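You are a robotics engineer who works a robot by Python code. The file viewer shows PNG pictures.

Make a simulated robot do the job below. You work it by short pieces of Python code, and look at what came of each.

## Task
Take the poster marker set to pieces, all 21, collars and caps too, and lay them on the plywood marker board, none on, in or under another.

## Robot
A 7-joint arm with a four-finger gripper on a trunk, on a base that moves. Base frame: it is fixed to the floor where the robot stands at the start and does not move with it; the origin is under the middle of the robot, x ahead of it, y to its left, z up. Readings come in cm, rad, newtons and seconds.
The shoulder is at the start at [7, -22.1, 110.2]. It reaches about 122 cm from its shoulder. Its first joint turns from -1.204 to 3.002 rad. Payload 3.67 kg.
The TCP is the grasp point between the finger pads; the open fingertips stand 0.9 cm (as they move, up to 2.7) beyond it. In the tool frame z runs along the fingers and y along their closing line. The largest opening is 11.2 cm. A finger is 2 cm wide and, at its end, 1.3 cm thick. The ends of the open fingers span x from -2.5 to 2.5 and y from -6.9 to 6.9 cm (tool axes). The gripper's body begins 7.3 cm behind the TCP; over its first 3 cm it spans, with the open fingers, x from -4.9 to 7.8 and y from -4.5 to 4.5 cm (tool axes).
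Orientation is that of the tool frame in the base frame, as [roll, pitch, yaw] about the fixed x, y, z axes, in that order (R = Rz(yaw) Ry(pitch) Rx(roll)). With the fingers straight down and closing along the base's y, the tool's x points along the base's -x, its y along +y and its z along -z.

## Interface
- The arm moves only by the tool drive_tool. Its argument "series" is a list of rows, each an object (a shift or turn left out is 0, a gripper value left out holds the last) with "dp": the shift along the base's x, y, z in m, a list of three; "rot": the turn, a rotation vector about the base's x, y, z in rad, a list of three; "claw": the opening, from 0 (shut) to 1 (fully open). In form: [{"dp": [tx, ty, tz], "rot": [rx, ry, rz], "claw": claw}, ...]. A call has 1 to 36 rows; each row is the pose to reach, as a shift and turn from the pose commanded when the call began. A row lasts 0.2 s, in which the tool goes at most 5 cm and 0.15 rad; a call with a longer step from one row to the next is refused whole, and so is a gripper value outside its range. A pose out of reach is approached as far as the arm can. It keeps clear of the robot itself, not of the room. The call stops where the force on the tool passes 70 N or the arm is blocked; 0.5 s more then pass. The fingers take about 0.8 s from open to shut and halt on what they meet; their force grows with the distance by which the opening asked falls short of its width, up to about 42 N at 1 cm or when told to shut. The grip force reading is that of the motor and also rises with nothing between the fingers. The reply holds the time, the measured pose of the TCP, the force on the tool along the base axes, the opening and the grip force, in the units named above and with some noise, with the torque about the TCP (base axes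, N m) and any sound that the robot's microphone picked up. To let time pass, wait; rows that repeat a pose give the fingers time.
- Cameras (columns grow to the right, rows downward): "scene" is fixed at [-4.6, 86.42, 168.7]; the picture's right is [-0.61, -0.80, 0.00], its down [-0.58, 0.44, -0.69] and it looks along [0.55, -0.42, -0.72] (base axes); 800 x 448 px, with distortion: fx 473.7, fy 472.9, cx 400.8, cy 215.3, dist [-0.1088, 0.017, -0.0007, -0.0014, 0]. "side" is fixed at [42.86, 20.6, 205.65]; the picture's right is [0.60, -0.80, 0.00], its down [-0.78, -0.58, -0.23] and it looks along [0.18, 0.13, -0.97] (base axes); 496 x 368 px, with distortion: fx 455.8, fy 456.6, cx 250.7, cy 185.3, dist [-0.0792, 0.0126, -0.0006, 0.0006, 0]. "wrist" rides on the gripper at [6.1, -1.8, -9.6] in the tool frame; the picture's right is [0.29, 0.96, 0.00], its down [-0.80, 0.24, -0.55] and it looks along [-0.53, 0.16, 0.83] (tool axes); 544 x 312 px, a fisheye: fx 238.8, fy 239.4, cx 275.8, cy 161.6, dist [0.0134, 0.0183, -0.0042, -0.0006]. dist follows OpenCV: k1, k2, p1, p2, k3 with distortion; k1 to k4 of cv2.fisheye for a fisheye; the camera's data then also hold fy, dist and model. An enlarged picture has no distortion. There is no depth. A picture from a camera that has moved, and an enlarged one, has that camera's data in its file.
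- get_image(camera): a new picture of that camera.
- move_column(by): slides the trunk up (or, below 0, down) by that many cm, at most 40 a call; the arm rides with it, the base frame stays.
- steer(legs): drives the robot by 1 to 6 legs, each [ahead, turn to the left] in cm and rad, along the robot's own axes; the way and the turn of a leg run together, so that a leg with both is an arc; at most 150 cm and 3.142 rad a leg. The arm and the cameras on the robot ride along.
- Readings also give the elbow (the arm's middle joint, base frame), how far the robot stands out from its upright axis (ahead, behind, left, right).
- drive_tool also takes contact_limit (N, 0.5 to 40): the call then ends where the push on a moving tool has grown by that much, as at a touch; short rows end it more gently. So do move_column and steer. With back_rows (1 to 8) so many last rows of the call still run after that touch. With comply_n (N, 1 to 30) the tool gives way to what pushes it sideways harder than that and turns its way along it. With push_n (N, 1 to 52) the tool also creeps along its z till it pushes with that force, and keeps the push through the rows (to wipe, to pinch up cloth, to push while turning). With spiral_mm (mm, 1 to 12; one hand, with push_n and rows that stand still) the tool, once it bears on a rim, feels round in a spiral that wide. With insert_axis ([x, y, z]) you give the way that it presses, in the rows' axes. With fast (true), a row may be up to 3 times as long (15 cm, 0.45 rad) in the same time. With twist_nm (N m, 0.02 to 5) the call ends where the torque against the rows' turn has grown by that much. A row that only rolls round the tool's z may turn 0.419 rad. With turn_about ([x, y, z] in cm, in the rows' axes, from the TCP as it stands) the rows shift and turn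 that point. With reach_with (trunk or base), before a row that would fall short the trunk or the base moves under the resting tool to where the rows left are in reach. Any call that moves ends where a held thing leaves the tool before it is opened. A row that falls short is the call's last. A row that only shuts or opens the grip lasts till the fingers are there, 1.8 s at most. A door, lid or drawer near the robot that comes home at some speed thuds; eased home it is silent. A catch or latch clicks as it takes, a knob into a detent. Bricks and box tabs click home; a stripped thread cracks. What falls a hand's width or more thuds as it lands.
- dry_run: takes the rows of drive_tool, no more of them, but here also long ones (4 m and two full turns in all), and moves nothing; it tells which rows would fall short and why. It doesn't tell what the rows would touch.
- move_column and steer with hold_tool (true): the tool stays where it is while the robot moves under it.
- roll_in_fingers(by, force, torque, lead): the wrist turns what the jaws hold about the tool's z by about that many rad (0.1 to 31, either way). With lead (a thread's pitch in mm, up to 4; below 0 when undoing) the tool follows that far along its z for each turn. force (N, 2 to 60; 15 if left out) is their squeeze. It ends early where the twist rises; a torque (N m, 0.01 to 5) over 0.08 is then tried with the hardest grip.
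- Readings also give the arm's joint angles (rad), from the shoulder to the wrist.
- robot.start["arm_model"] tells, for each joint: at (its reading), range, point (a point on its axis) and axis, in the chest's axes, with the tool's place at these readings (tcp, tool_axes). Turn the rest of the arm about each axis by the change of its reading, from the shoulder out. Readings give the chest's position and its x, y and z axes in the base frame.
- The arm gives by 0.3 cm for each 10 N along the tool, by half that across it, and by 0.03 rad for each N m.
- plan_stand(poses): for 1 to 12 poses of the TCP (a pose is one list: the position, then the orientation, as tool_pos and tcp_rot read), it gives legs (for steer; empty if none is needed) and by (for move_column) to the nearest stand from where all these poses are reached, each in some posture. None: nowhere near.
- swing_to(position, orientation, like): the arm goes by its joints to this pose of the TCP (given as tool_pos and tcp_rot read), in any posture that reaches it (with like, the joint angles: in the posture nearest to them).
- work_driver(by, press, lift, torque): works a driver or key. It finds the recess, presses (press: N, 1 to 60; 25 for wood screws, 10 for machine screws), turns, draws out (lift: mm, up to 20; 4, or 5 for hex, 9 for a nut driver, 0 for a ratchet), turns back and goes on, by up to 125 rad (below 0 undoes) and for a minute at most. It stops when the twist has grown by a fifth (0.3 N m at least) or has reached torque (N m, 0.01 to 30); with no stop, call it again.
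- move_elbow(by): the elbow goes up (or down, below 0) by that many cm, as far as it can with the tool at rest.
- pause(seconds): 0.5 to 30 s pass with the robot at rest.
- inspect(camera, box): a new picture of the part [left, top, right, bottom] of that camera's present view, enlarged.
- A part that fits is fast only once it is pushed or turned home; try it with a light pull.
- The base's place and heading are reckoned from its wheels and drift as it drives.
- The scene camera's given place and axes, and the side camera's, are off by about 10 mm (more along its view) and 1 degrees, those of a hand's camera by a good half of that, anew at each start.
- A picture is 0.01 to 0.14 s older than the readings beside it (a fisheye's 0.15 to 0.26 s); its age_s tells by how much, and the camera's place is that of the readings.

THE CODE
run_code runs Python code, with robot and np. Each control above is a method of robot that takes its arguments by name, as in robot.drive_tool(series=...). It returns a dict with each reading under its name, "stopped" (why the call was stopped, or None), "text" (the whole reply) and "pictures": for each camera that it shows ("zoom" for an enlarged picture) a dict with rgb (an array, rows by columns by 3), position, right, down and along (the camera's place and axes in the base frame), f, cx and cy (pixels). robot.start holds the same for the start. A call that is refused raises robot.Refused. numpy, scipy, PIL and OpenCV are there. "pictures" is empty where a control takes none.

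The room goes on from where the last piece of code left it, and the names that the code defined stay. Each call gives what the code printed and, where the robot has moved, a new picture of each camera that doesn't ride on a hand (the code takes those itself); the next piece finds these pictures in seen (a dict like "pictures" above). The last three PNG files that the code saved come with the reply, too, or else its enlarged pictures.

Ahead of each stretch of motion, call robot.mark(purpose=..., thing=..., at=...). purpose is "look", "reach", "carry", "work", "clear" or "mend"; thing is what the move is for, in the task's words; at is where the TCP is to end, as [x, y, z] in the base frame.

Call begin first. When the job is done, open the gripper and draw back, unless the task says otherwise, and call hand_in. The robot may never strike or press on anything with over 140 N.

Request:
begin()

```text
The code runs in /workdir/runs/start0.
time: 0.0
tool_pos: [18.22, 39.92, 111.25]
tcp_rot: [3.141, -0.002, -3.141]
contact_force: [-0.3, -0.3, 0.8]
wrist_torque: [0.0, -0.04, -0.01]
gripper_width: 11.19
grip_force: 0.1
joint angles: [2.087, -0.401, 1.862, 1.817, 2.046, 1.524, -0.866]
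elbow: [46.95, 1.5, 134.01]
trunk travel left (down, up): [-55.0, 29.0]
robot x, y, heading: [0.34, -0.34, -0.005]
stands out: [56.7, 28.0, 47.9, 30.9]
chest position: [0.07, 0.09, 110.25]
chest axes: [[1.0, 0.0, -0.0001], [0.0, 1.0, -0.0001], [0.0001, 0.0001, 1.0]]
at 0 s; pictures: scene, side
```

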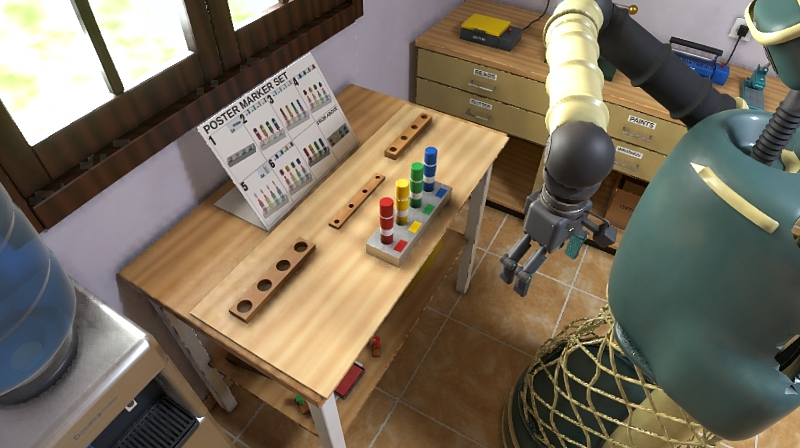

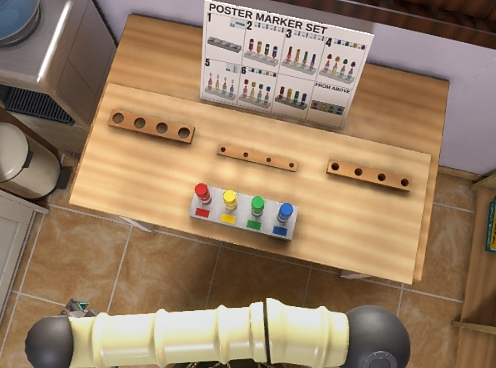

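```python
print(robot.start.keys())
print(robot.start['arm_model'])
from PIL import Image
def save(p,name,scale=1):
    im=Image.fromarray(np.asarray(p['rgb']).astype(np.uint8))
    if scale!=1: im=im.resize((int(im.width*scale),int(im.height*scale)),Image.LANCZOS)
    im.save(name)
r=robot.inspect(camera='side',box=[195,0,385,135]); z1=r['pictures']['zoom']; save(z1,'a.png'); print({k:v for k,v in z1.items() if k!='rgb'}, z1['rgb'].shape)
r=robot.inspect(camera='scene',box=[190,45,370,235]); z2=r['pictures']['zoom']; save(z2,'b.png')
r=robot.inspect(camera='scene',box=[345,135,475,275]); z3=r['pictures']['zoom']; save(z3,'c.png')
```

```text
dict_keys(['stopped', 'text', 'time', 'tool_pos', 'tcp_rot', 'contact_force', 'wrist_torque', 'gripper_width', 'grip_force', 'joint angles', 'elbow', 'trunk travel left (down, up)', 'robot x, y, heading', 'stands out', 'chest position', 'chest axes', 'pictures', 'arm_model'])
{'at': [2.08672, -0.40125, 1.86157, 1.81671, 2.045, 1.52315, -0.86516], 'range': [[-1.15192, 2.96706], [-0.40143, 2.56563], [-2.56563, 2.56563], [0.03491, 2.51327], [-2.86234, 2.86234], [-2.00713, 2.00713], [-3.00197, 3.00197]], 'point': [[6.99, -13.62, 0.01], [6.99, -22.16, 0.01], [19.48, -16.06, 7.09], [46.92, 1.38, 23.87], [39.39, 15.22, 24.8], [18.25, 40.04, 23.24], [18.25, 40.04, 17.74]], 'axis': [[0.0, -1.0, -0.0001], [0.4934, 0.0001, -0.8698], [0.8007, 0.3905, 0.4543], [-0.3753, -0.264, 0.8885], [-0.6478, 0.7603, -0.0478], [-0.7612, -0.6485, -0.0003], [0.0004, 0.0001, -1.0]], 'slides': [False, False, False, False, False, False, False], 'tcp': [18.25, 40.04, 1.09], 'tool_axes': [[-1.0, 0.0, -0.0004], [0.0, 1.0, 0.0001], [0.0004, 0.0001, -1.0]]}
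{'position': array([ 42.86,  20.6 , 205.65]), 'right': array([ 0.5985, -0.8011,  0.    ]), 'down': array([-0.7805, -0.5831, -0.2253]), 'along': array([ 0.1805,  0.1348, -0.9743]), 'f': 1169.3, 'cx': 145.0, 'cy': 490.6, 'age_s': 0.055} (369, 496, 3)
at 0 s; pictures: a.png, b.png, c.png
```

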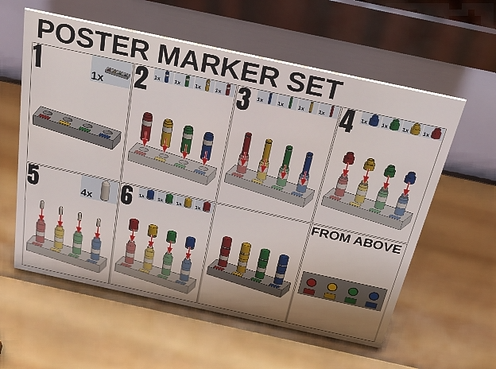

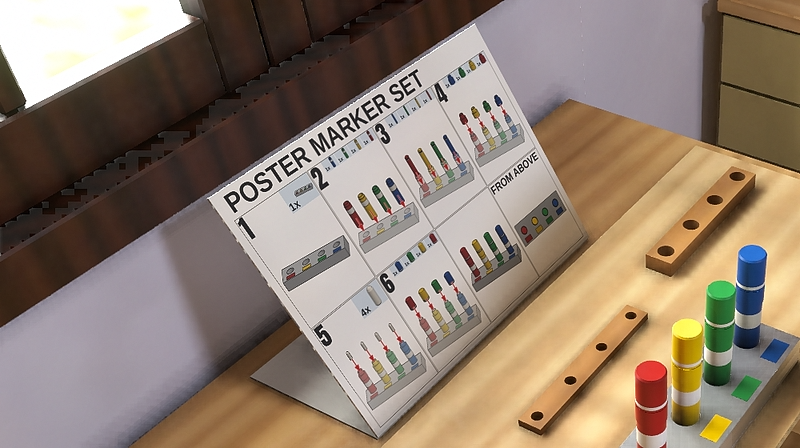

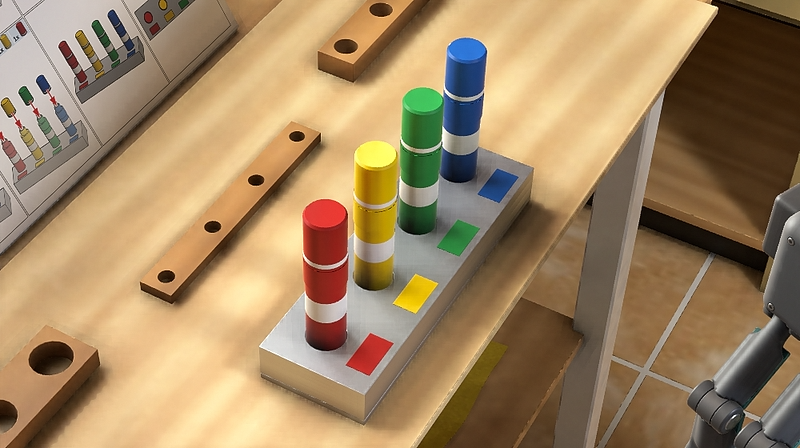

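```python
r=robot.inspect(camera='side',box=[240,15,325,78]); save(r['pictures']['zoom'],'a.png',2)
r=robot.inspect(camera='side',box=[295,25,380,88]); save(r['pictures']['zoom'],'b.png',2)
r=robot.inspect(camera='side',box=[198,55,283,118]); save(r['pictures']['zoom'],'c.png',2)
```

```text
at 0 s; pictures: a.png, b.png, c.png
```

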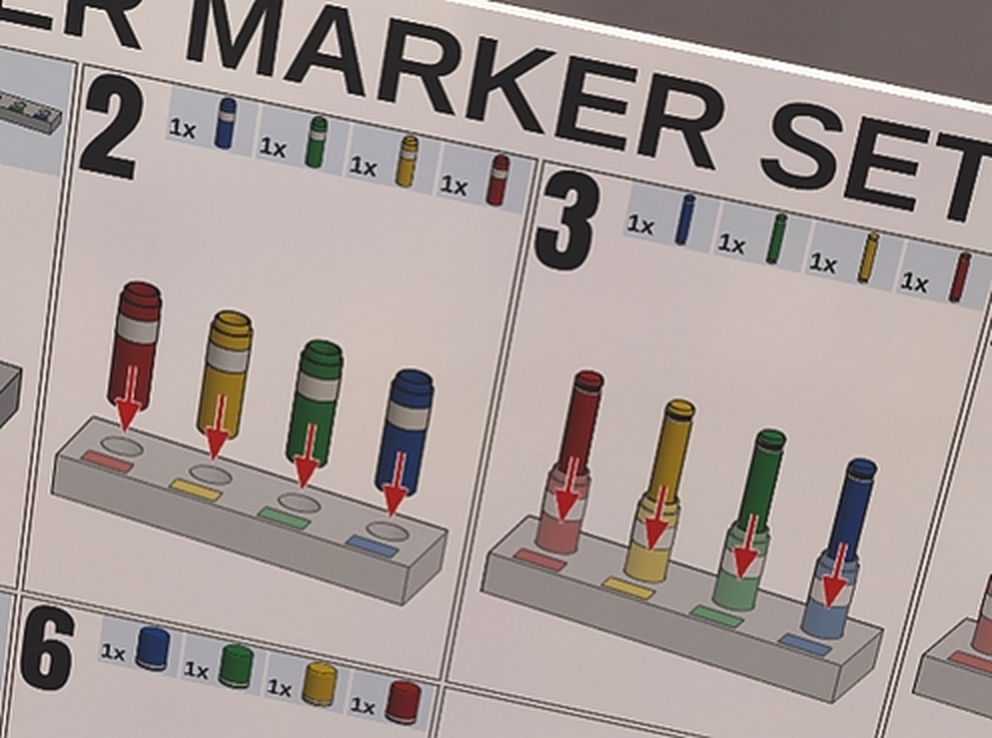

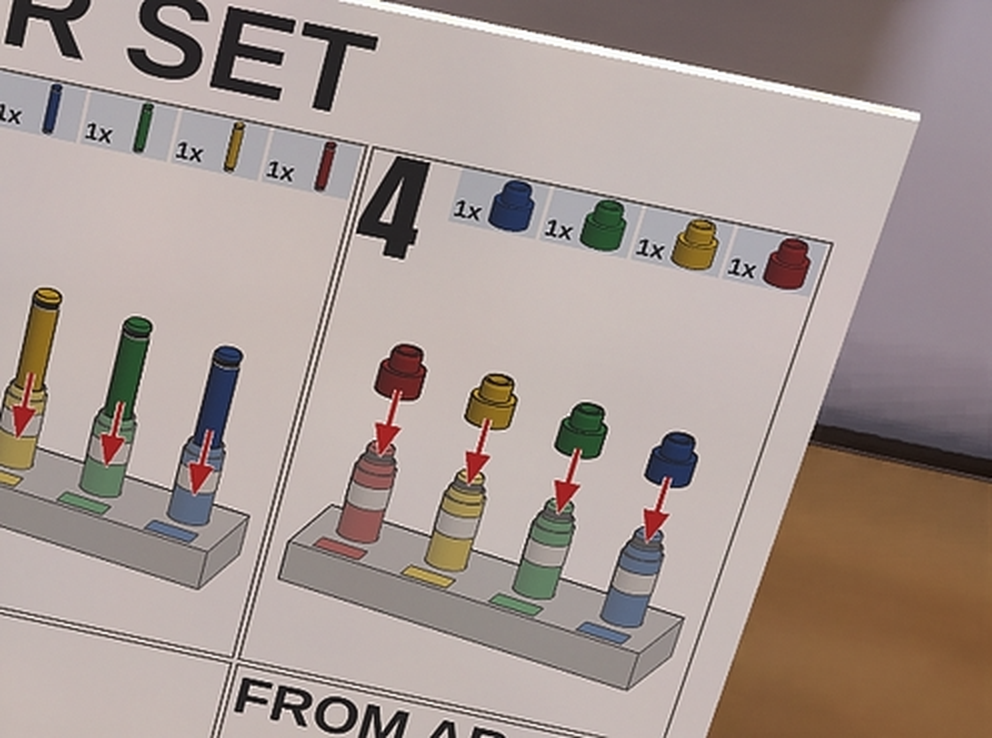

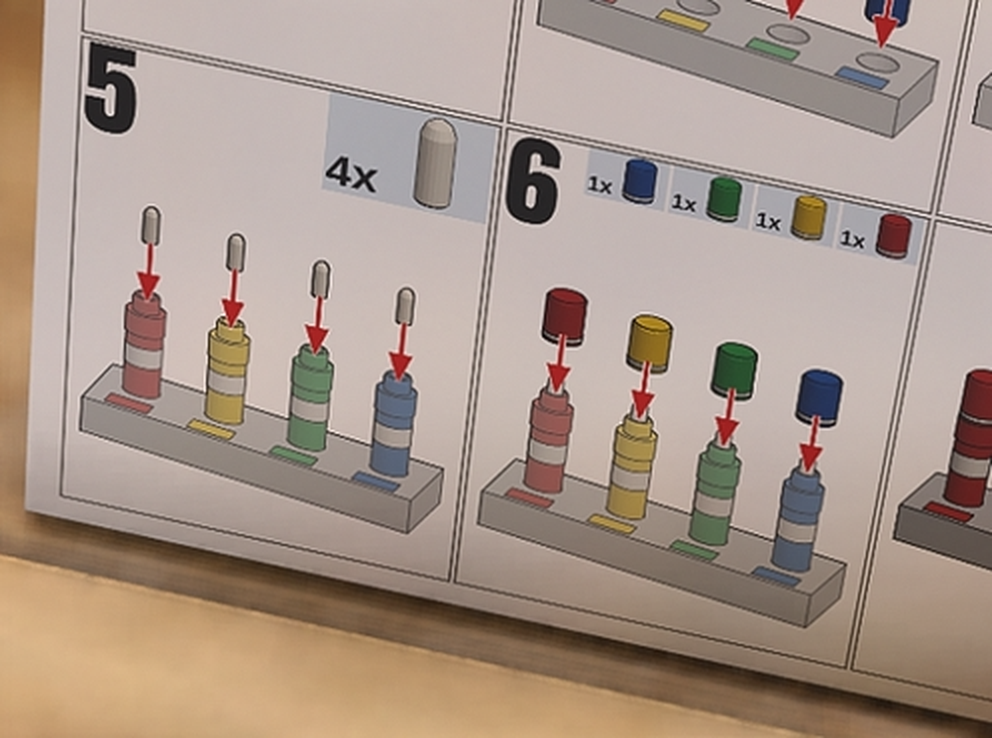

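```python
r=robot.get_image(camera='wrist'); w0=r['pictures']['wrist']; save(w0,'a.png',2); print({k:v for k,v in w0.items() if k!='rgb'})
print(r['text'])
r=robot.inspect(camera='side',box=[180,165,310,255]); zs=r['pictures']['zoom']; save(zs,'b.png',2); print({k:v for k,v in zs.items() if k!='rgb'})
r=robot.inspect(camera='scene',box=[355,140,460,270]); zc=r['pictures']['zoom']; save(zc,'c.png',2); print({k:v for k,v in zc.items() if k!='rgb'})
print({k:v for k,v in robot.start['pictures']['scene'].items() if k!='rgb'})
```

```text
{'position': array([ 12.29,  38.24, 121.02]), 'right': array([-2.886e-01,  9.574e-01, -5.000e-04]), 'down': array([0.7976, 0.2407, 0.553 ]), 'along': array([ 0.5296,  0.1593, -0.8332]), 'f': 238.8, 'cx': 275.8, 'cy': 161.6, 'fy': 239.4, 'dist': array([ 0.0134,  0.0183, -0.0042, -0.0006]), 'model': 'fisheye', 'age_s': 0.185}
taken
{'position': array([ 42.86,  20.6 , 205.65]), 'right': array([ 0.5985, -0.8011,  0.    ]), 'down': array([-0.7805, -0.5831, -0.2253]), 'along': array([ 0.1805,  0.1348, -0.9743]), 'f': 1732.2, 'cx': 269.8, 'cy': 90.2, 'age_s': 0.055}
{'position': array([ -4.6 ,  86.42, 168.7 ]), 'right': array([-0.6057, -0.7957,  0.    ]), 'down': array([-0.5763,  0.4387, -0.6895]), 'along': array([ 0.5487, -0.4176, -0.7243]), 'f': 1623.9, 'cx': 376.7, 'cy': 259.5, 'age_s': 0.044}
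{'position': array([ -4.6 ,  86.42, 168.7 ]), 'right': array([-0.6057, -0.7957,  0.    ]), 'down': array([-0.5763,  0.4387, -0.6895]), 'along': array([ 0.5487, -0.4176, -0.7243]), 'f': 473.7, 'cx': 400.8, 'cy': 215.3, 'fy': 472.9, 'dist': array([-0.1088,  0.017 , -0.0007, -0.0014,  0.    ]), 'model': 'radial', 'age_s': 0.044}
at 0 s; pictures: a.png, b.png, c.png
```

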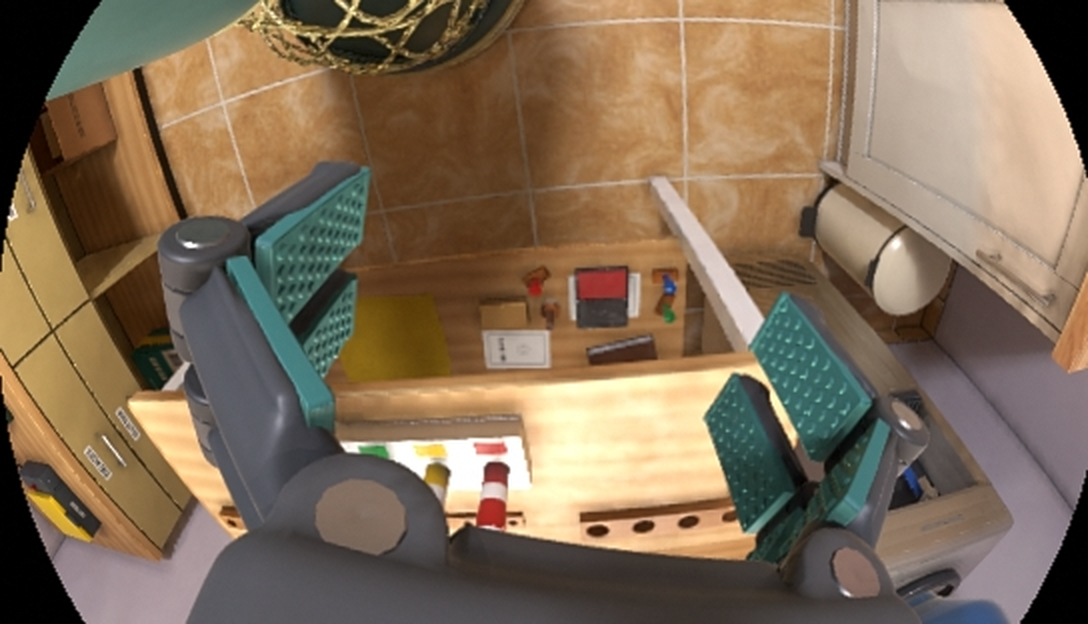

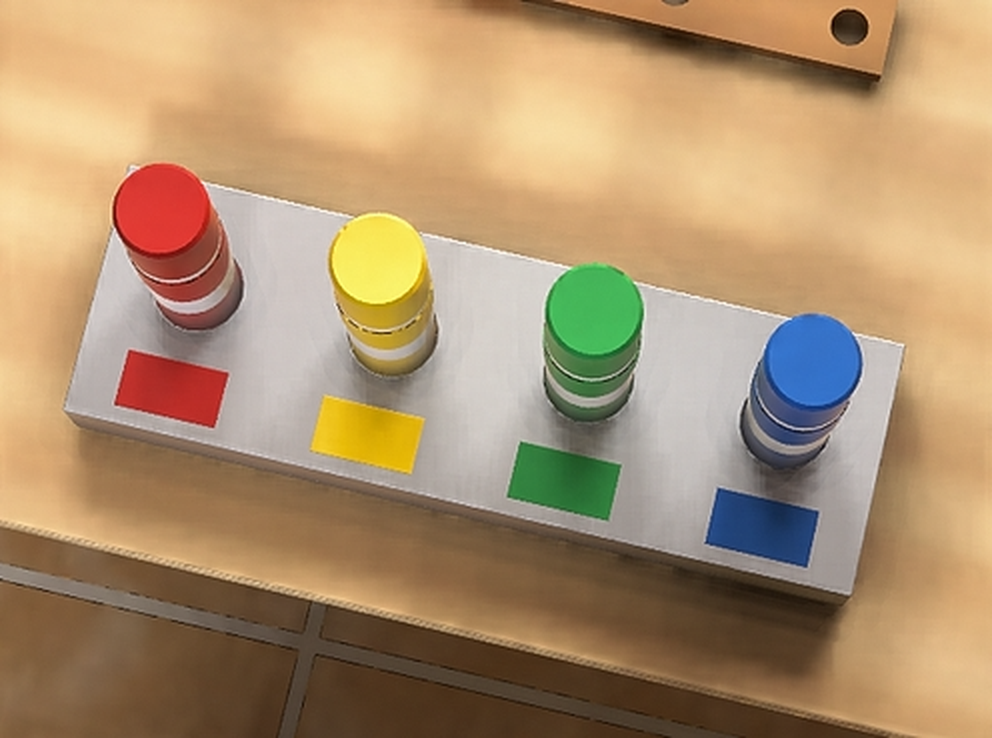

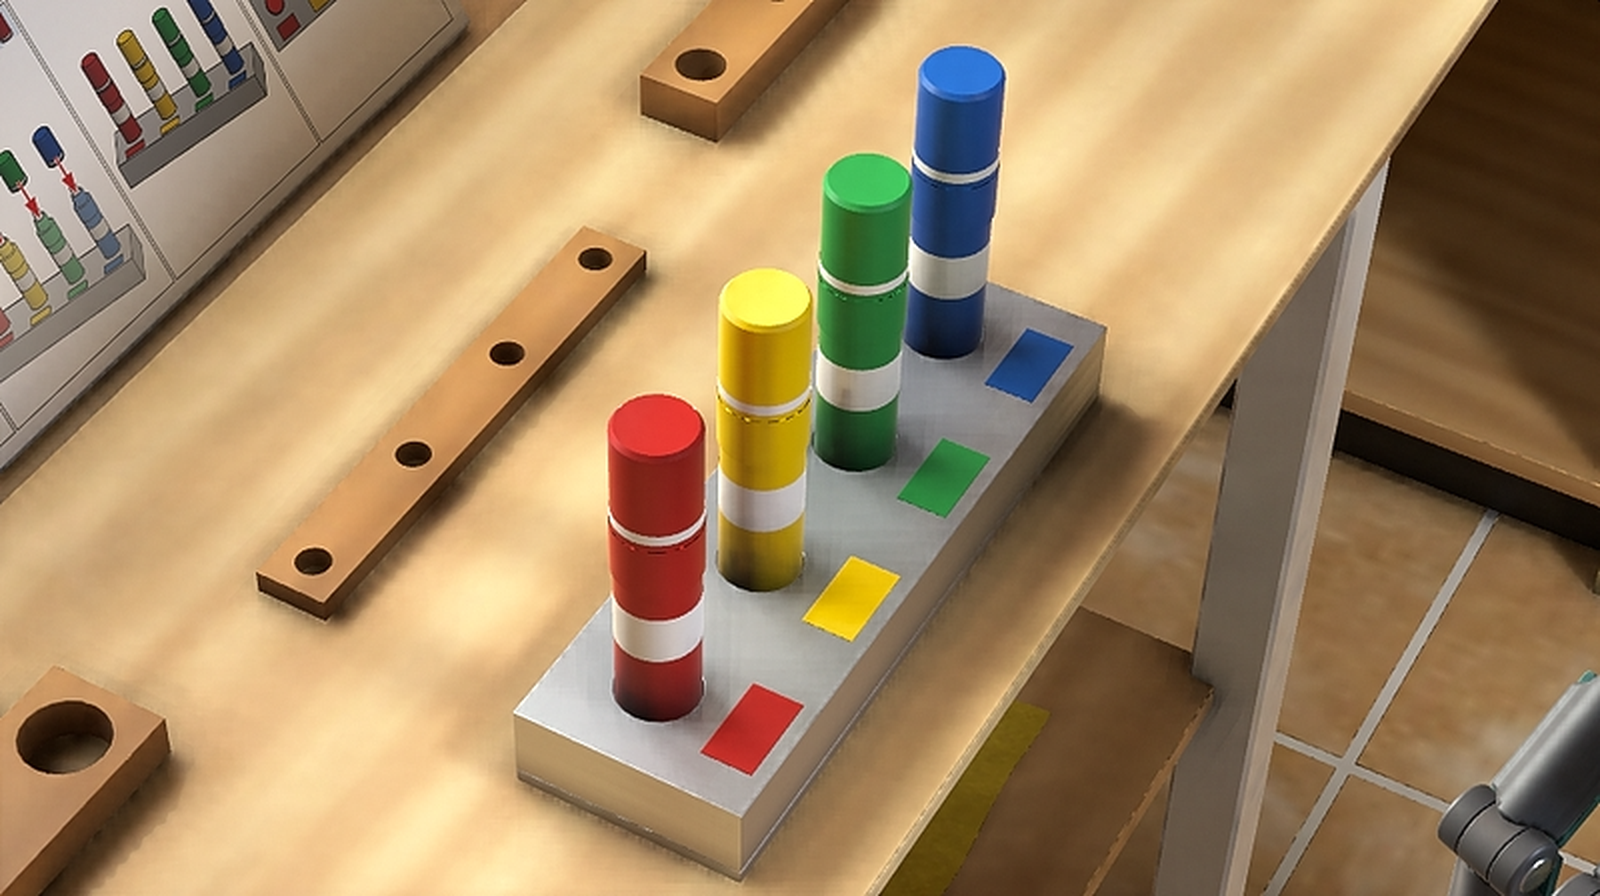

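```python
import cv2
from scipy.spatial.transform import Rotation as Rot
from scipy.optimize import least_squares
def ray(p,u,v):
    f=p['f']; fy=p.get('fy',f); K=np.array([[f,0,p['cx']],[0,fy,p['cy']],[0,0,1.]])
    pt=np.array([[[u,v]]],float)
    if p.get('model')=='fisheye': x,y=cv2.fisheye.undistortPoints(pt,K,np.array(p['dist'],float))[0,0]
    elif p.get('model')=='radial': x,y=cv2.undistortPoints(pt,K,np.array(p['dist'],float))[0,0]
    else: x,y=(u-p['cx'])/f,(v-p['cy'])/fy
    d=x*np.array(p['right'])+y*np.array(p['down'])+np.array(p['along'])
    return np.array(p['position'],float),d/np.linalg.norm(d)
def proj(p,X):
    X=np.atleast_2d(np.array(X,float))-np.array(p['position'])
    c=np.stack([X@p['right'],X@p['down'],X@p['along']],1)
    f=p['f']; fy=p.get('fy',f); K=np.array([[f,0,p['cx']],[0,fy,p['cy']],[0,0,1.]])
    if p.get('model')=='fisheye':
        rr=np.hypot(c[:,0],c[:,1]); th=np.arctan2(rr,c[:,2]); k=p['dist']
        td=th*(1+k[0]*th**2+k[1]*th**4+k[2]*th**6+k[3]*th**8)
        return np.stack([f*td*c[:,0]/np.maximum(rr,1e-9)+p['cx'],fy*td*c[:,1]/np.maximum(rr,1e-9)+p['cy']],1)
    if p.get('model')=='radial': return cv2.projectPoints(c,np.zeros(3),np.zeros(3),K,np.array(p['dist'],float))[0][:,0]
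    return np.stack([f*c[:,0]/c[:,2]+p['cx'],fy*c[:,1]/c[:,2]+p['cy']],1)
def tri(*obs):
    A=np.zeros((3,3));b=np.zeros(3);rs=[ray(*o) for o in obs]
    for o,d in rs:
        M=np.eye(3)-np.outer(d,d);A+=M;b+=M@o
    X=np.linalg.solve(A,b)
    return X,[round(float(np.linalg.norm(np.cross(X-o,d))),2) for o,d in rs]
def onz(p,u,v,z):
    o,d=ray(p,u,v); return o+d*(z-o[2])/d[2]
np.set_printoptions(precision=2,suppress=True,linewidth=150)
h=lambda u,v:((u+.5)/2-.5,(v+.5)/2-.5)
pairs={'red':((161,208),(657,426)),'yel':((377,258),(766,298)),'grn':((594,309),(867,180)),'blu':((812,359),(961,70)),
'cornerFL':((64,408),(741,816)),'cornerFR':((852,594),(1107,328)),'cornerBL':((131,166),(513,714)),
'redlab1':((115,404),(752,775)),'redlab2':((215,428),(803,705)),'redlab3':((228,373),(755,684)),'redlab4':((129,350),(701,752)),
'blulab2':((808,567),(1073,344)),'blulab4':((718,488),(986,385)),'nibhole4':((850,27),(595,259))}
for k,(a,b) in pairs.items():
    print(k,*tri((zs,*h(*a)),(zc,*h(*b))))
S=robot.start['pictures']
for k,a,b in [('boardFL',(69,204),(327,398)),('boardFR',(412,283),(509,134)),('boardBL',(107,85),(190,313)),('boardBR',(431,154),(412,104)),('big1',(118,118),(244,306)),('big4',(183,132),(301,247)),('med1',(335,166),(394,150)),('med4',(404,182),(424,120))]:
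    print(k,*tri((S['side'],*a),(S['scene'],*b)))
r=robot.inspect(camera='scene',box=[485,190,615,305]); zg=r['pictures']['zoom']; save(zg,'c.png',2)
```

```text
red [55.   44.9  96.74] [0.01, 0.01]
yel [57.89 38.38 96.46] [0.02, 0.02]
grn [60.78 31.82 96.18] [0.02, 0.02]
blu [63.67 25.24 95.95] [0.04, 0.04]
cornerFL [48.78 46.11 84.15] [0.18, 0.18]
cornerFR [60.26 19.81 82.82] [0.08, 0.08]
cornerBL [57.08 49.64 84.11] [0.11, 0.11]
redlab1 [49.97 44.75 84.12] [0.18, 0.18]
redlab2 [51.45 41.42 83.96] [0.2, 0.2]
redlab3 [53.22 42.21 84.  ] [0.13, 0.13]
redlab4 [51.79 45.54 84.16] [0.16, 0.16]
blulab2 [60.1  21.64 83.12] [0.13, 0.13]
blulab4 [60.41 25.82 83.16] [0.07, 0.07]
nibhole4 [77.59 32.07 80.76] [0.1, 0.1]
boardFL [31.42 75.72 81.74] [0.55, 0.55]
boardFR [ 70.78 -13.89  79.14] [0.0, 0.0]
boardBL [64.71 90.07 82.57] [0.23, 0.23]
boardBR [104.27   0.49  78.91] [1.48, 1.48]
big1 [58.6  79.92 83.72] [0.14, 0.14]
big4 [66.35 62.13 83.17] [0.16, 0.16]
med1 [84.35 21.74 81.3 ] [0.42, 0.42]
med4 [93.1   3.09 79.19] [0.43, 0.43]
at 0 s; pictures: c.png
```

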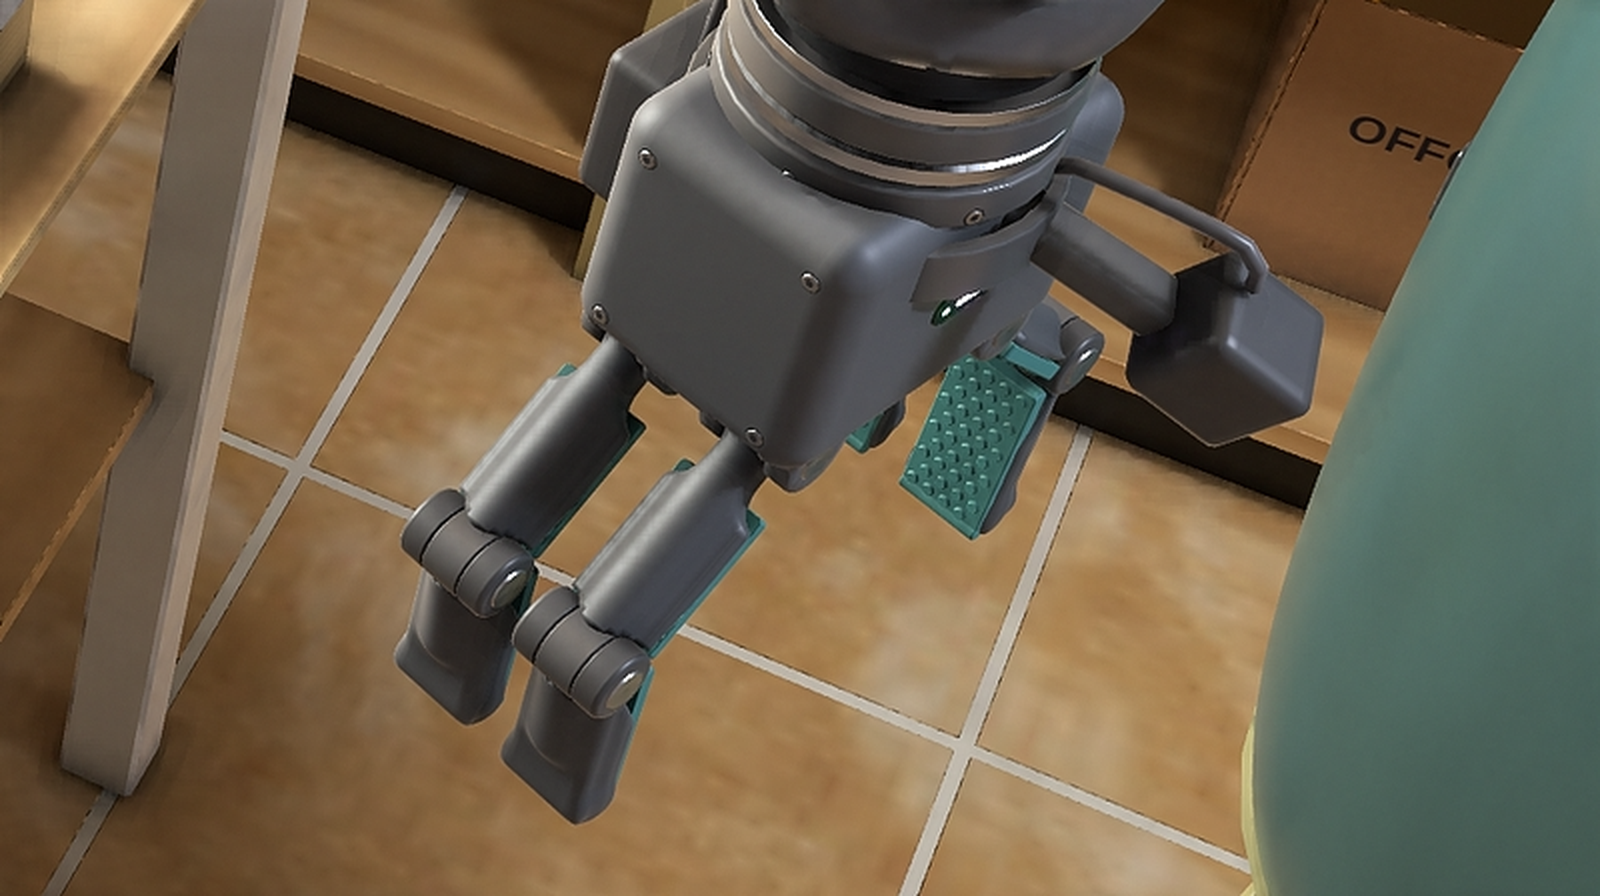

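```python
zs2=robot.inspect(camera='side',box=[60,70,220,220])['pictures']['zoom']; save(zs2,'a.png',2)
zs3=robot.inspect(camera='side',box=[290,135,450,295])['pictures']['zoom']; save(zs3,'b.png',2)
zw=robot.inspect(camera='wrist',box=[160,180,380,290])['pictures']['zoom']; save(zw,'c.png',2); print({k:v for k,v in zw.items() if k!='rgb'})
```

```text
{'position': array([ 12.29,  38.24, 121.02]), 'right': array([-0.29,  0.96, -0.  ]), 'down': array([0.8 , 0.24, 0.55]), 'along': array([ 0.53,  0.16, -0.83]), 'f': 495.5, 'cx': 288.4, 'cy': 93.0, 'age_s': 0.185}
at 0 s; pictures: a.png, b.png, c.png
```

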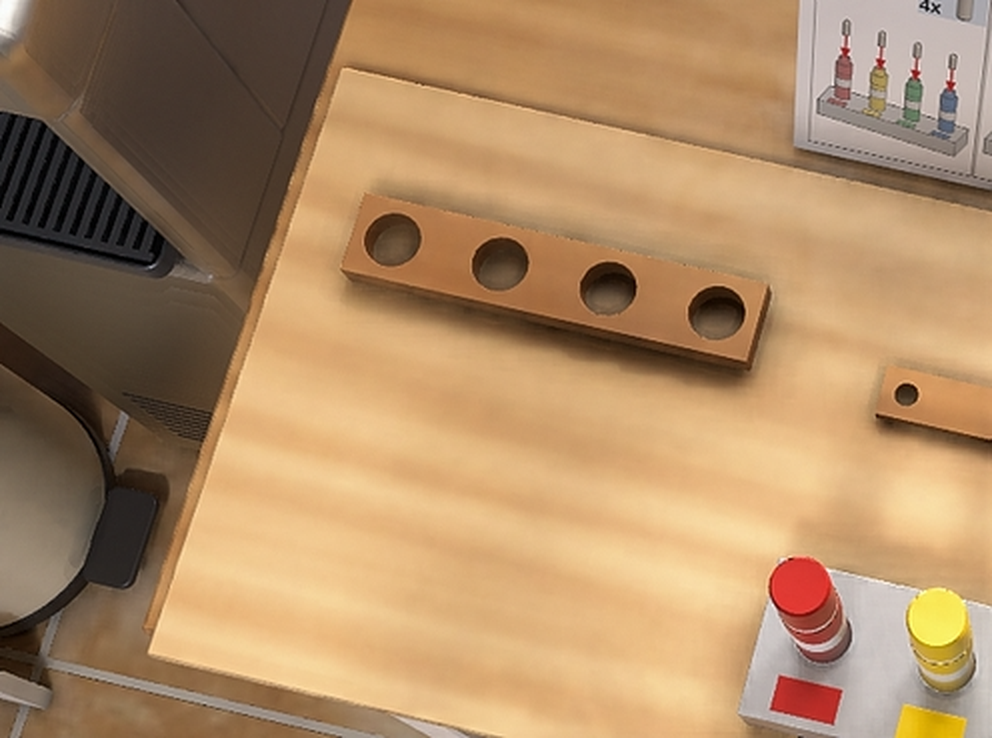

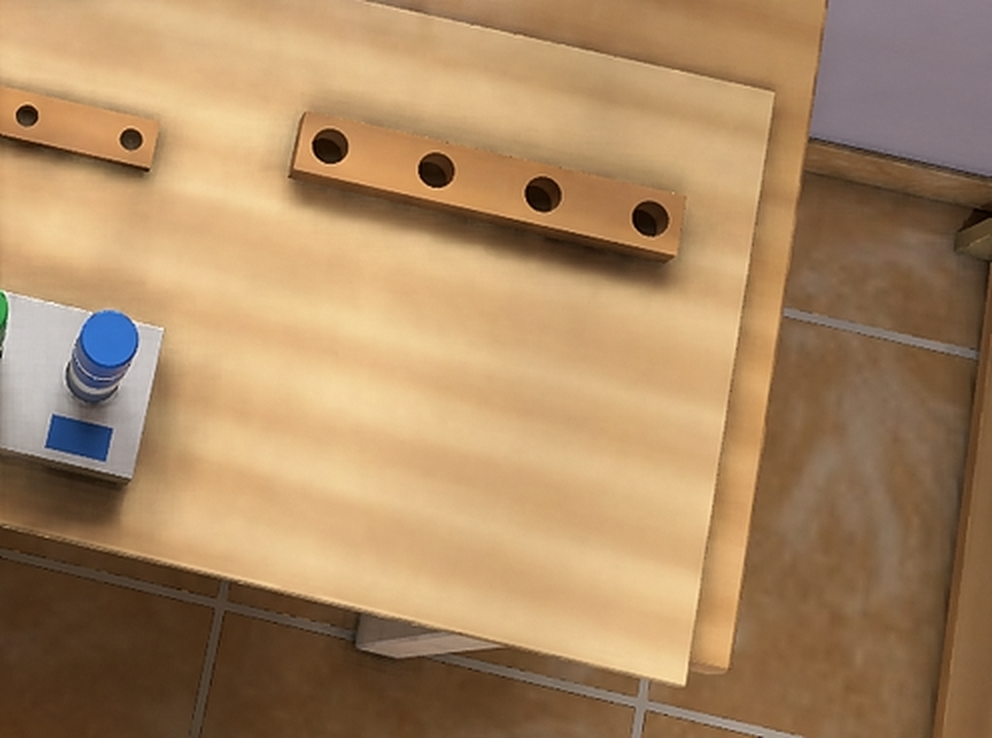

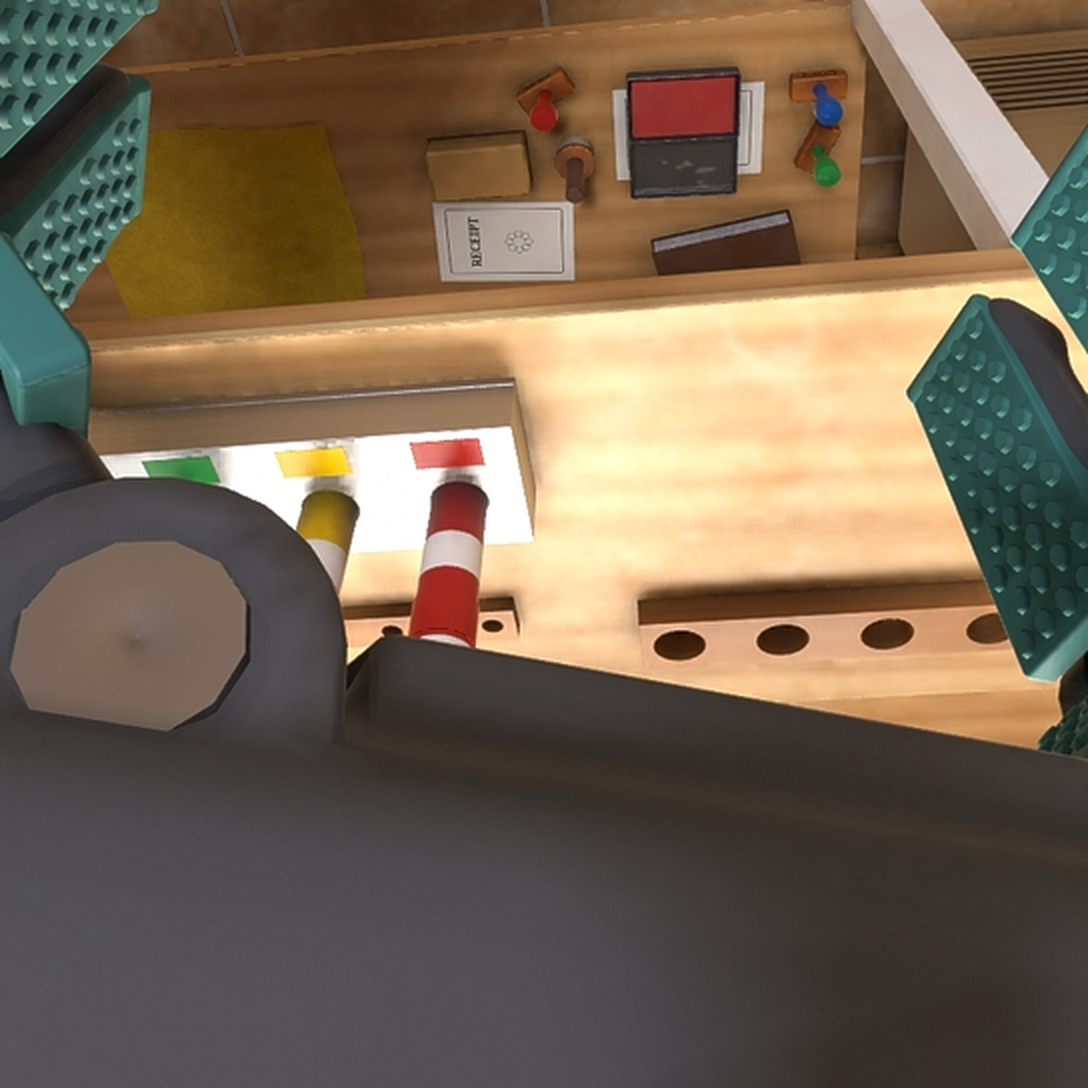

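```python
zc2=robot.inspect(camera='scene',box=[170,230,400,410])['pictures']['zoom']; save(zc2,'a.png',2)
zc3=robot.inspect(camera='scene',box=[340,85,530,195])['pictures']['zoom']; save(zc3,'b.png',2)
zs4=robot.inspect(camera='side',box=[210,120,310,190])['pictures']['zoom']; save(zs4,'c.png',2)
```

```text
at 0 s; pictures: a.png, b.png, c.png
```

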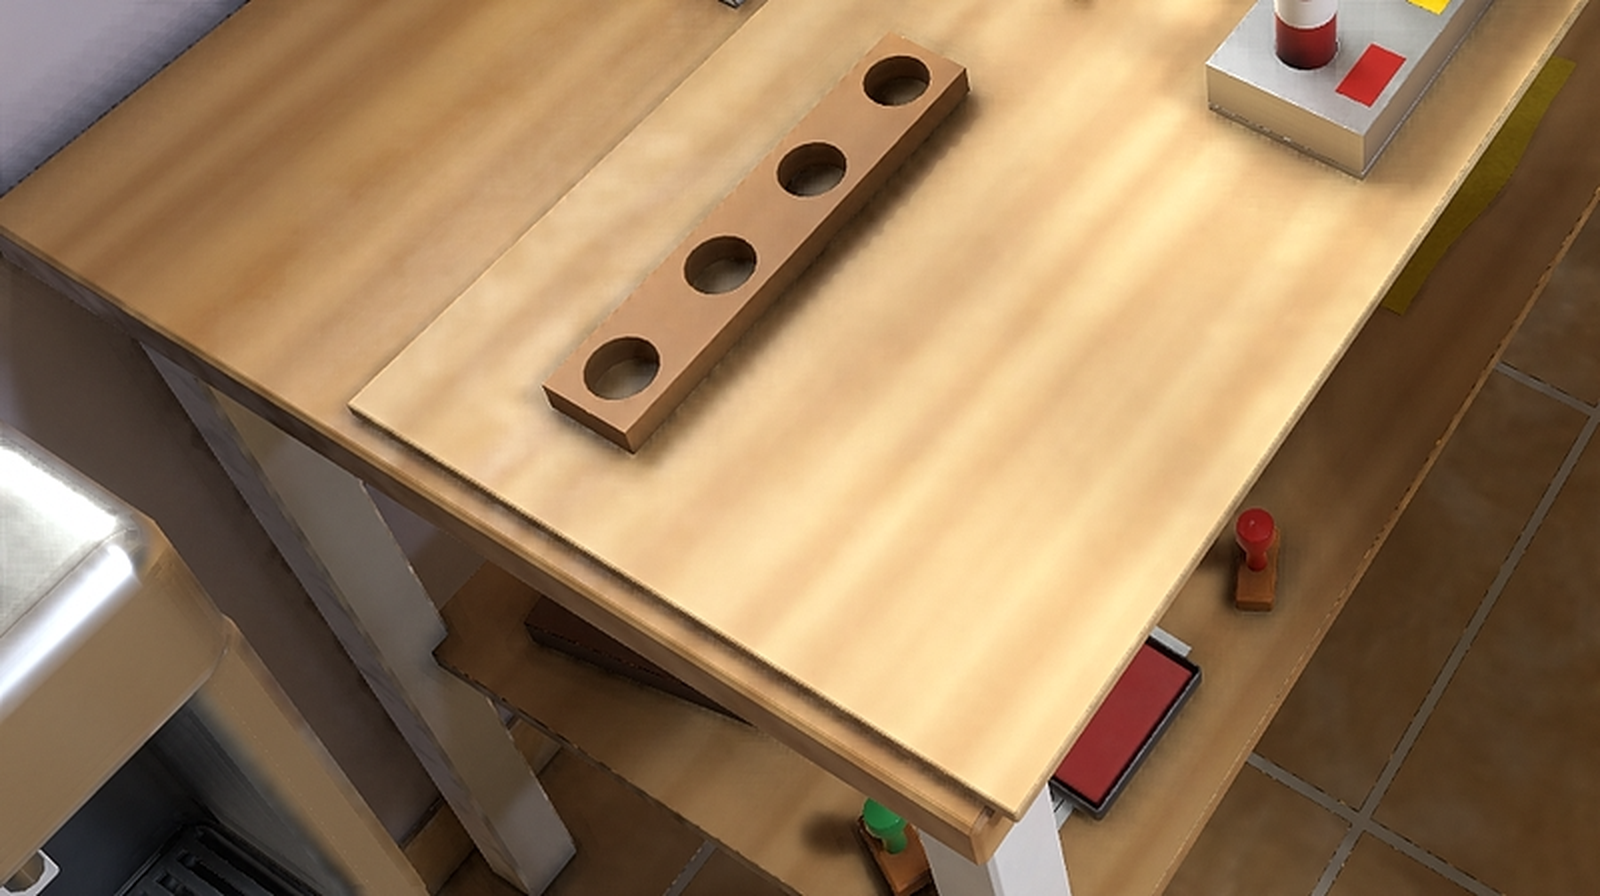

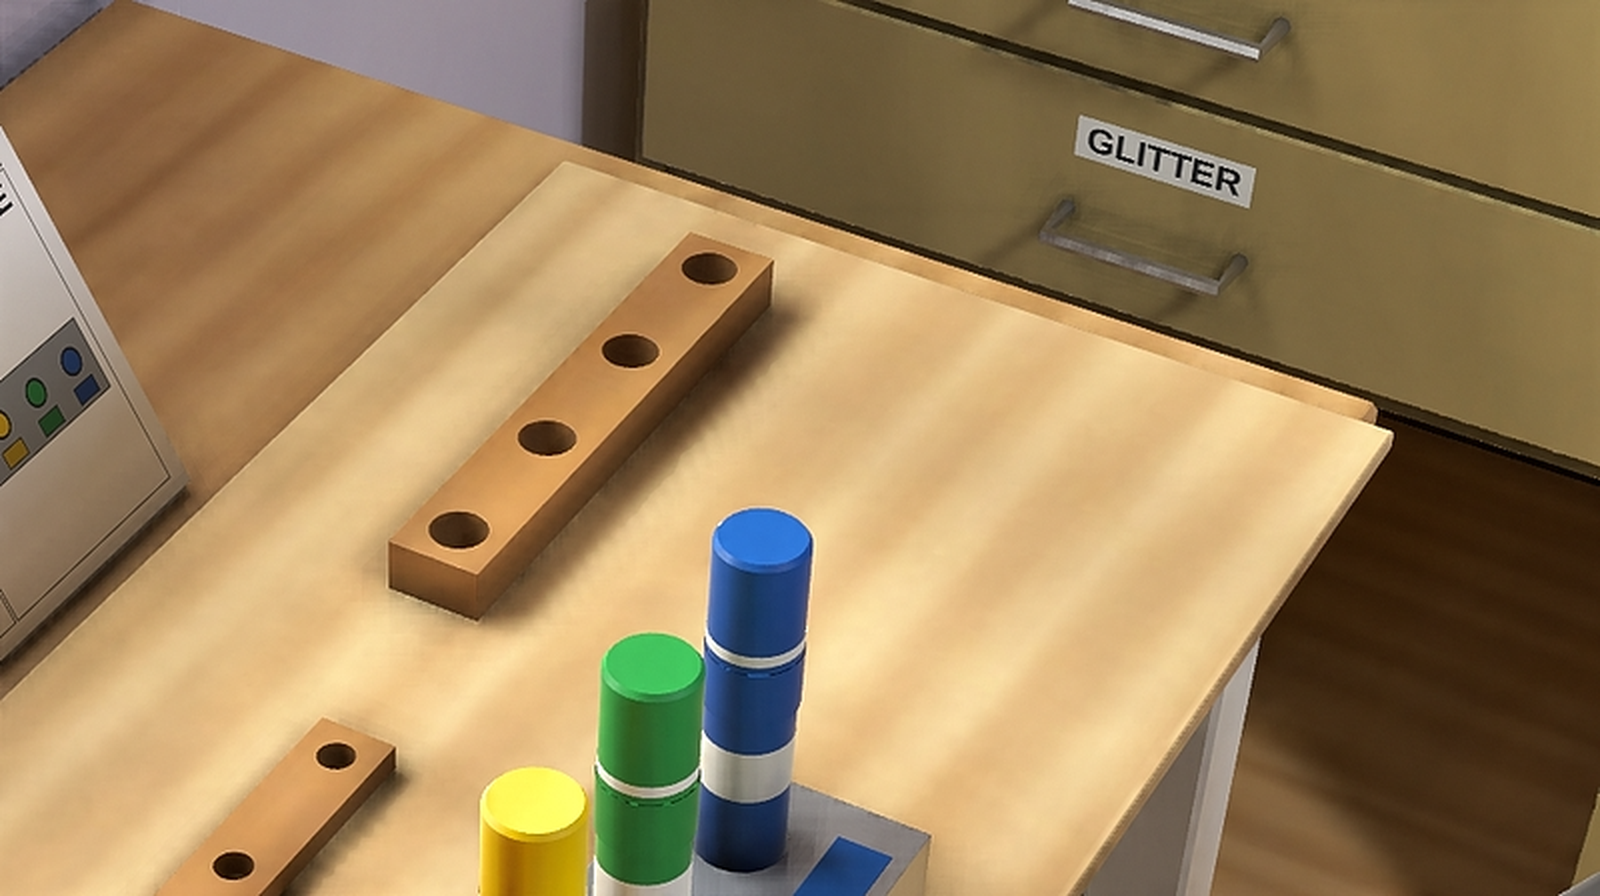

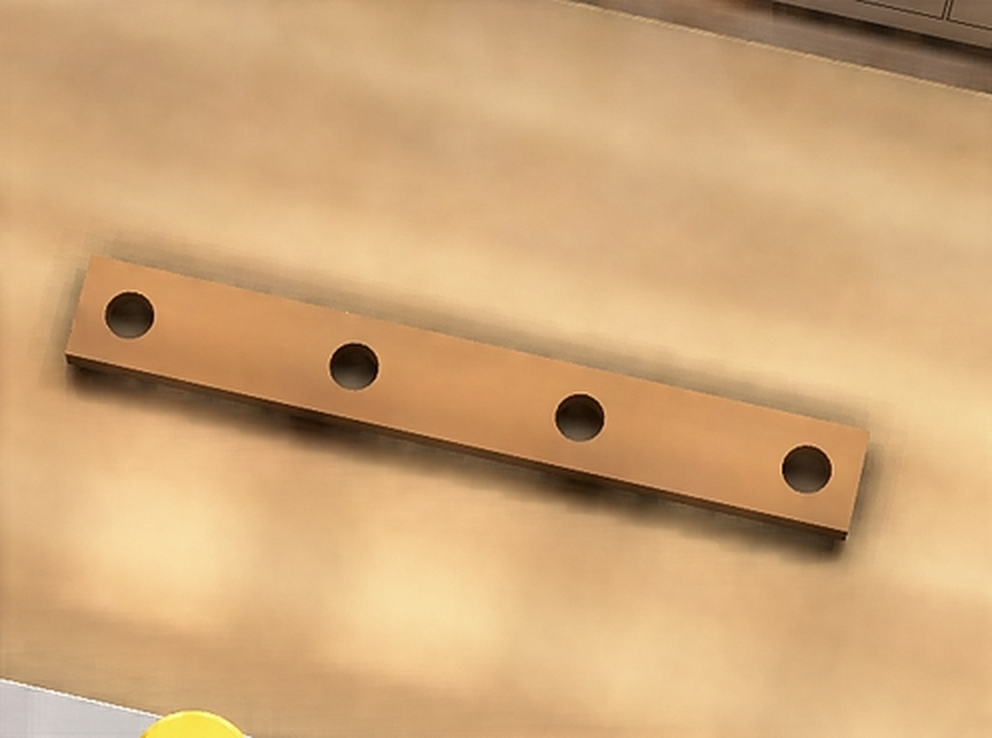

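```python
OBS=[]  # (camname, pic, pointname, u, v, sigma px)
def ob(cam,p,d,s=0.6,sc=2):
    for k,(u,v) in d.items(): OBS.append((cam,{a:b for a,b in p.items() if a!='rgb'},k,(u+.5)/sc-.5,(v+.5)/sc-.5,s))
ob('side',zs,{'cap0':(161,208),'cap1':(377,258),'cap2':(594,309),'cap3':(812,359),'sFL':(64,408),'sFR':(852,594),'sBL':(131,166),'sBR':(905,344),
 'l0FL':(115,404),'l0FR':(215,428),'l0BR':(228,373),'l0BL':(129,350),'l1FL':(311,450),'l1FR':(413,474),'l1BR':(424,419),'l1BL':(324,396),
 'l2FL':(508,496),'l2FR':(610,520),'l2BR':(621,465),'l2BL':(521,442),'l3FL':(706,543),'l3FR':(808,567),'l3BR':(819,512),'l3BL':(718,488),'n3':(850,27)})
ob('scene',zc,{'cap0':(657,426),'cap1':(766,298),'cap2':(867,180),'cap3':(961,70),'sFL':(741,816),'sFR':(1107,328),'sBL':(513,714),
 'l0FL':(752,775),'l0FR':(803,705),'l0BR':(755,684),'l0BL':(701,752),'l1FL':(853,641),'l1FR':(900,576),'l1BR':(852,557),'l1BL':(803,620),
 'l2FL':(947,517),'l2FR':(990,456),'l2BR':(943,438),'l2BL':(897,498),'l3FL':(1034,402),'l3FR':(1073,344),'l3BR':(1027,328),'l3BL':(986,385),
 'n0':(313,561),'n1':(413,454),'n2':(506,353),'n3':(595,259),'m0':(701,64),'g3':(64,737)})
ob('side',zs2,{'g0':(392,239),'g1':(500,263),'g2':(608,288),'g3':(716,312),'bBL':(342,68),'bFL':(149,652),'n0':(906,394)})
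ob('side',zs3,{'m0':(330,146),'m1':(436,170),'m2':(543,194),'m3':(650,218),'bBR':(774,93),'bFR':(686,684),'n3':(131,139),'n2':(27,115)})
ob('side',zs4,{'n0':(129,315),'n1':(354,366),'n2':(580,417),'n3':(806,469)})
ob('scene',zc2,{'g0':(622,368),'g1':(720,265),'g2':(811,169),'g3':(896,80),'bBL':(348,405),'bFL':(1014,812)})
ob('scene',zc3,{'m0':(459,529),'m1':(547,438),'m2':(630,351),'m3':(709,269),'bBR':(565,161),'bFR':(1392,433),'n3':(336,756),'n2':(233,865)})
ob('wrist',zw,{'l0FL':(480,438),'l0FR':(410,442),'l0BR':(416,469),'l0BL':(484,465),'l1FL':(344,447),'l1FR':(275,452),'l1BR':(284,478),'l2FL':(211,456),'l2FR':(143,461),'sBL':(535,541),'sFL':(511,426),'n0':(492,626),'g3':(679,645),'g2':(783,639),'g1':(887,634)},s=0.7)
def corr(cam,p,D):
    q=dict(p); R=np.stack([p['right'],p['down'],p['along']],1)
    U,_,Vt=np.linalg.svd(R); R=U@Vt
    d=D[cam]; R2=R@Rot.from_rotvec(d[3:]).as_matrix()
    q['position']=np.array(p['position'])+R@d[:3]; q['right'],q['down'],q['along']=R2.T
    return q
def grp(k):
    if k.startswith('cap'): return 'cap'
    if k[0] in 'sl': return 'stand'
    return k[0]
CAMS=['scene','side','wrist']
def BA(extra=None,verbose=True):
    names=sorted({o[2] for o in OBS}); groups=sorted({grp(k) for k in names})
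    X0={}
    for k in names:
        os_=[(o[1],o[3],o[4]) for o in OBS if o[2]==k]
        cs={tuple(np.round(o[0]['position'])) for o in os_}
        X0[k]=tri(*os_)[0] if len(cs)>1 else onz(*os_[0],83.5)
    x0=np.concatenate([np.zeros(18),[np.mean([X0[k][2] for k in names if grp(k)==g]) for g in groups],np.concatenate([X0[k][:2] for k in names])])
    def unpack(x):
        D={c:x[6*i:6*i+6] for i,c in enumerate(CAMS)}; Z=dict(zip(groups,x[18:18+len(groups)]))
        P={k:np.r_[x[18+len(groups)+2*i:20+len(groups)+2*i],Z[grp(k)]] for i,k in enumerate(names)}
        return D,P
    def res(x):
        D,P=unpack(x); r=[]; cache={}
        for cam,p,k,u,v,s in OBS:
            key=(cam,p['f'],p['cx'],p['cy'],tuple(p['position']))
            if key not in cache: cache[key]=corr(cam,p,D)
            r+=list((proj(cache[key],P[k])[0]-[u,v])/s)
        for c in CAMS:
            sc=0.55 if c=='wrist' else 1
            r+=list(D[c][:3]/(np.array([.6,.6,1.0])*sc))+list(D[c][3:]/(0.011*sc))
        if extra: r+=list(extra(D,P))
        return np.array(r)
    s=least_squares(res,x0,loss='soft_l1',f_scale=2.0,x_scale='jac')
    D,P=unpack(s.x); C=np.linalg.pinv(s.jac.T@s.jac); sd=np.sqrt(np.diag(C))
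    if verbose:
        print('rms',np.sqrt(np.mean(s.fun**2)))
        for c in CAMS: print(c,D[c][:3],np.degrees(D[c][3:]))
        i=names.index('cap0'); print('sd cap0',sd[18+len(groups)+2*i:20+len(groups)+2*i],'z',sd[18:18+len(groups)])
        rr=s.fun[:2*len(OBS)].reshape(-1,2)
        print('worst',[(OBS[i][0],OBS[i][2],rr[i].round(1)) for i in np.argsort(-np.abs(rr).max(1))[:6]])
    return D,P
D,P=BA()
for k in P:
    if k[0]!='l': print(k,P[k])
```

```text
rms 0.46243451765118365
scene [-0.51 -0.37 -1.06] [ 0.68  0.44 -0.66]
side [-0.46  0.01  0.86] [0.12 0.36 0.48]
wrist [-0.22 -0.11  0.01] [ 0.29 -0.09 -0.31]
sd cap0 [0.52 0.37] z [0.72 0.57 0.69 0.69 0.69 0.66]
worst [('side', 'sBL', array([-1.9, -0.6])), ('scene', 'sFR', array([-0.2, -1.4])), ('scene', 'sBL', array([ 0.6, -1.4])), ('scene', 'l3FR', array([0.6, 1.2])), ('wrist', 'l1BR', array([ 1.1, -0.4])), ('wrist', 'sFL', array([-0.2,  1.1]))]
bBL [66.14 89.7  82.26]
bBR [103.57   1.41  82.26]
bFL [32.36 75.28 82.26]
bFR [ 69.66 -12.95  82.26]
cap0 [55.23 44.45 98.53]
cap1 [57.98 38.03 98.53]
cap2 [60.7  31.6  98.53]
cap3 [63.44 25.18 98.53]
g0 [59.22 79.25 84.23]
g1 [61.78 73.29 84.23]
g2 [64.31 67.3  84.23]
g3 [66.86 61.32 84.23]
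m0 [83.64 21.69 84.6 ]
m1 [86.15 15.73 84.6 ]
m2 [88.71  9.74 84.6 ]
m3 [91.24  3.77 84.6 ]
n0 [69.57 49.7  83.43]
n1 [72.11 43.71 83.43]
n2 [74.67 37.73 83.43]
n3 [77.18 31.74 83.43]
sBL [57.28 49.08 86.01]
sBR [68.21 23.36 86.01]
sFL [49.08 45.58 86.01]
sFR [59.96 19.87 86.01]
at 0 s; pictures: none, as the robot has not moved
```

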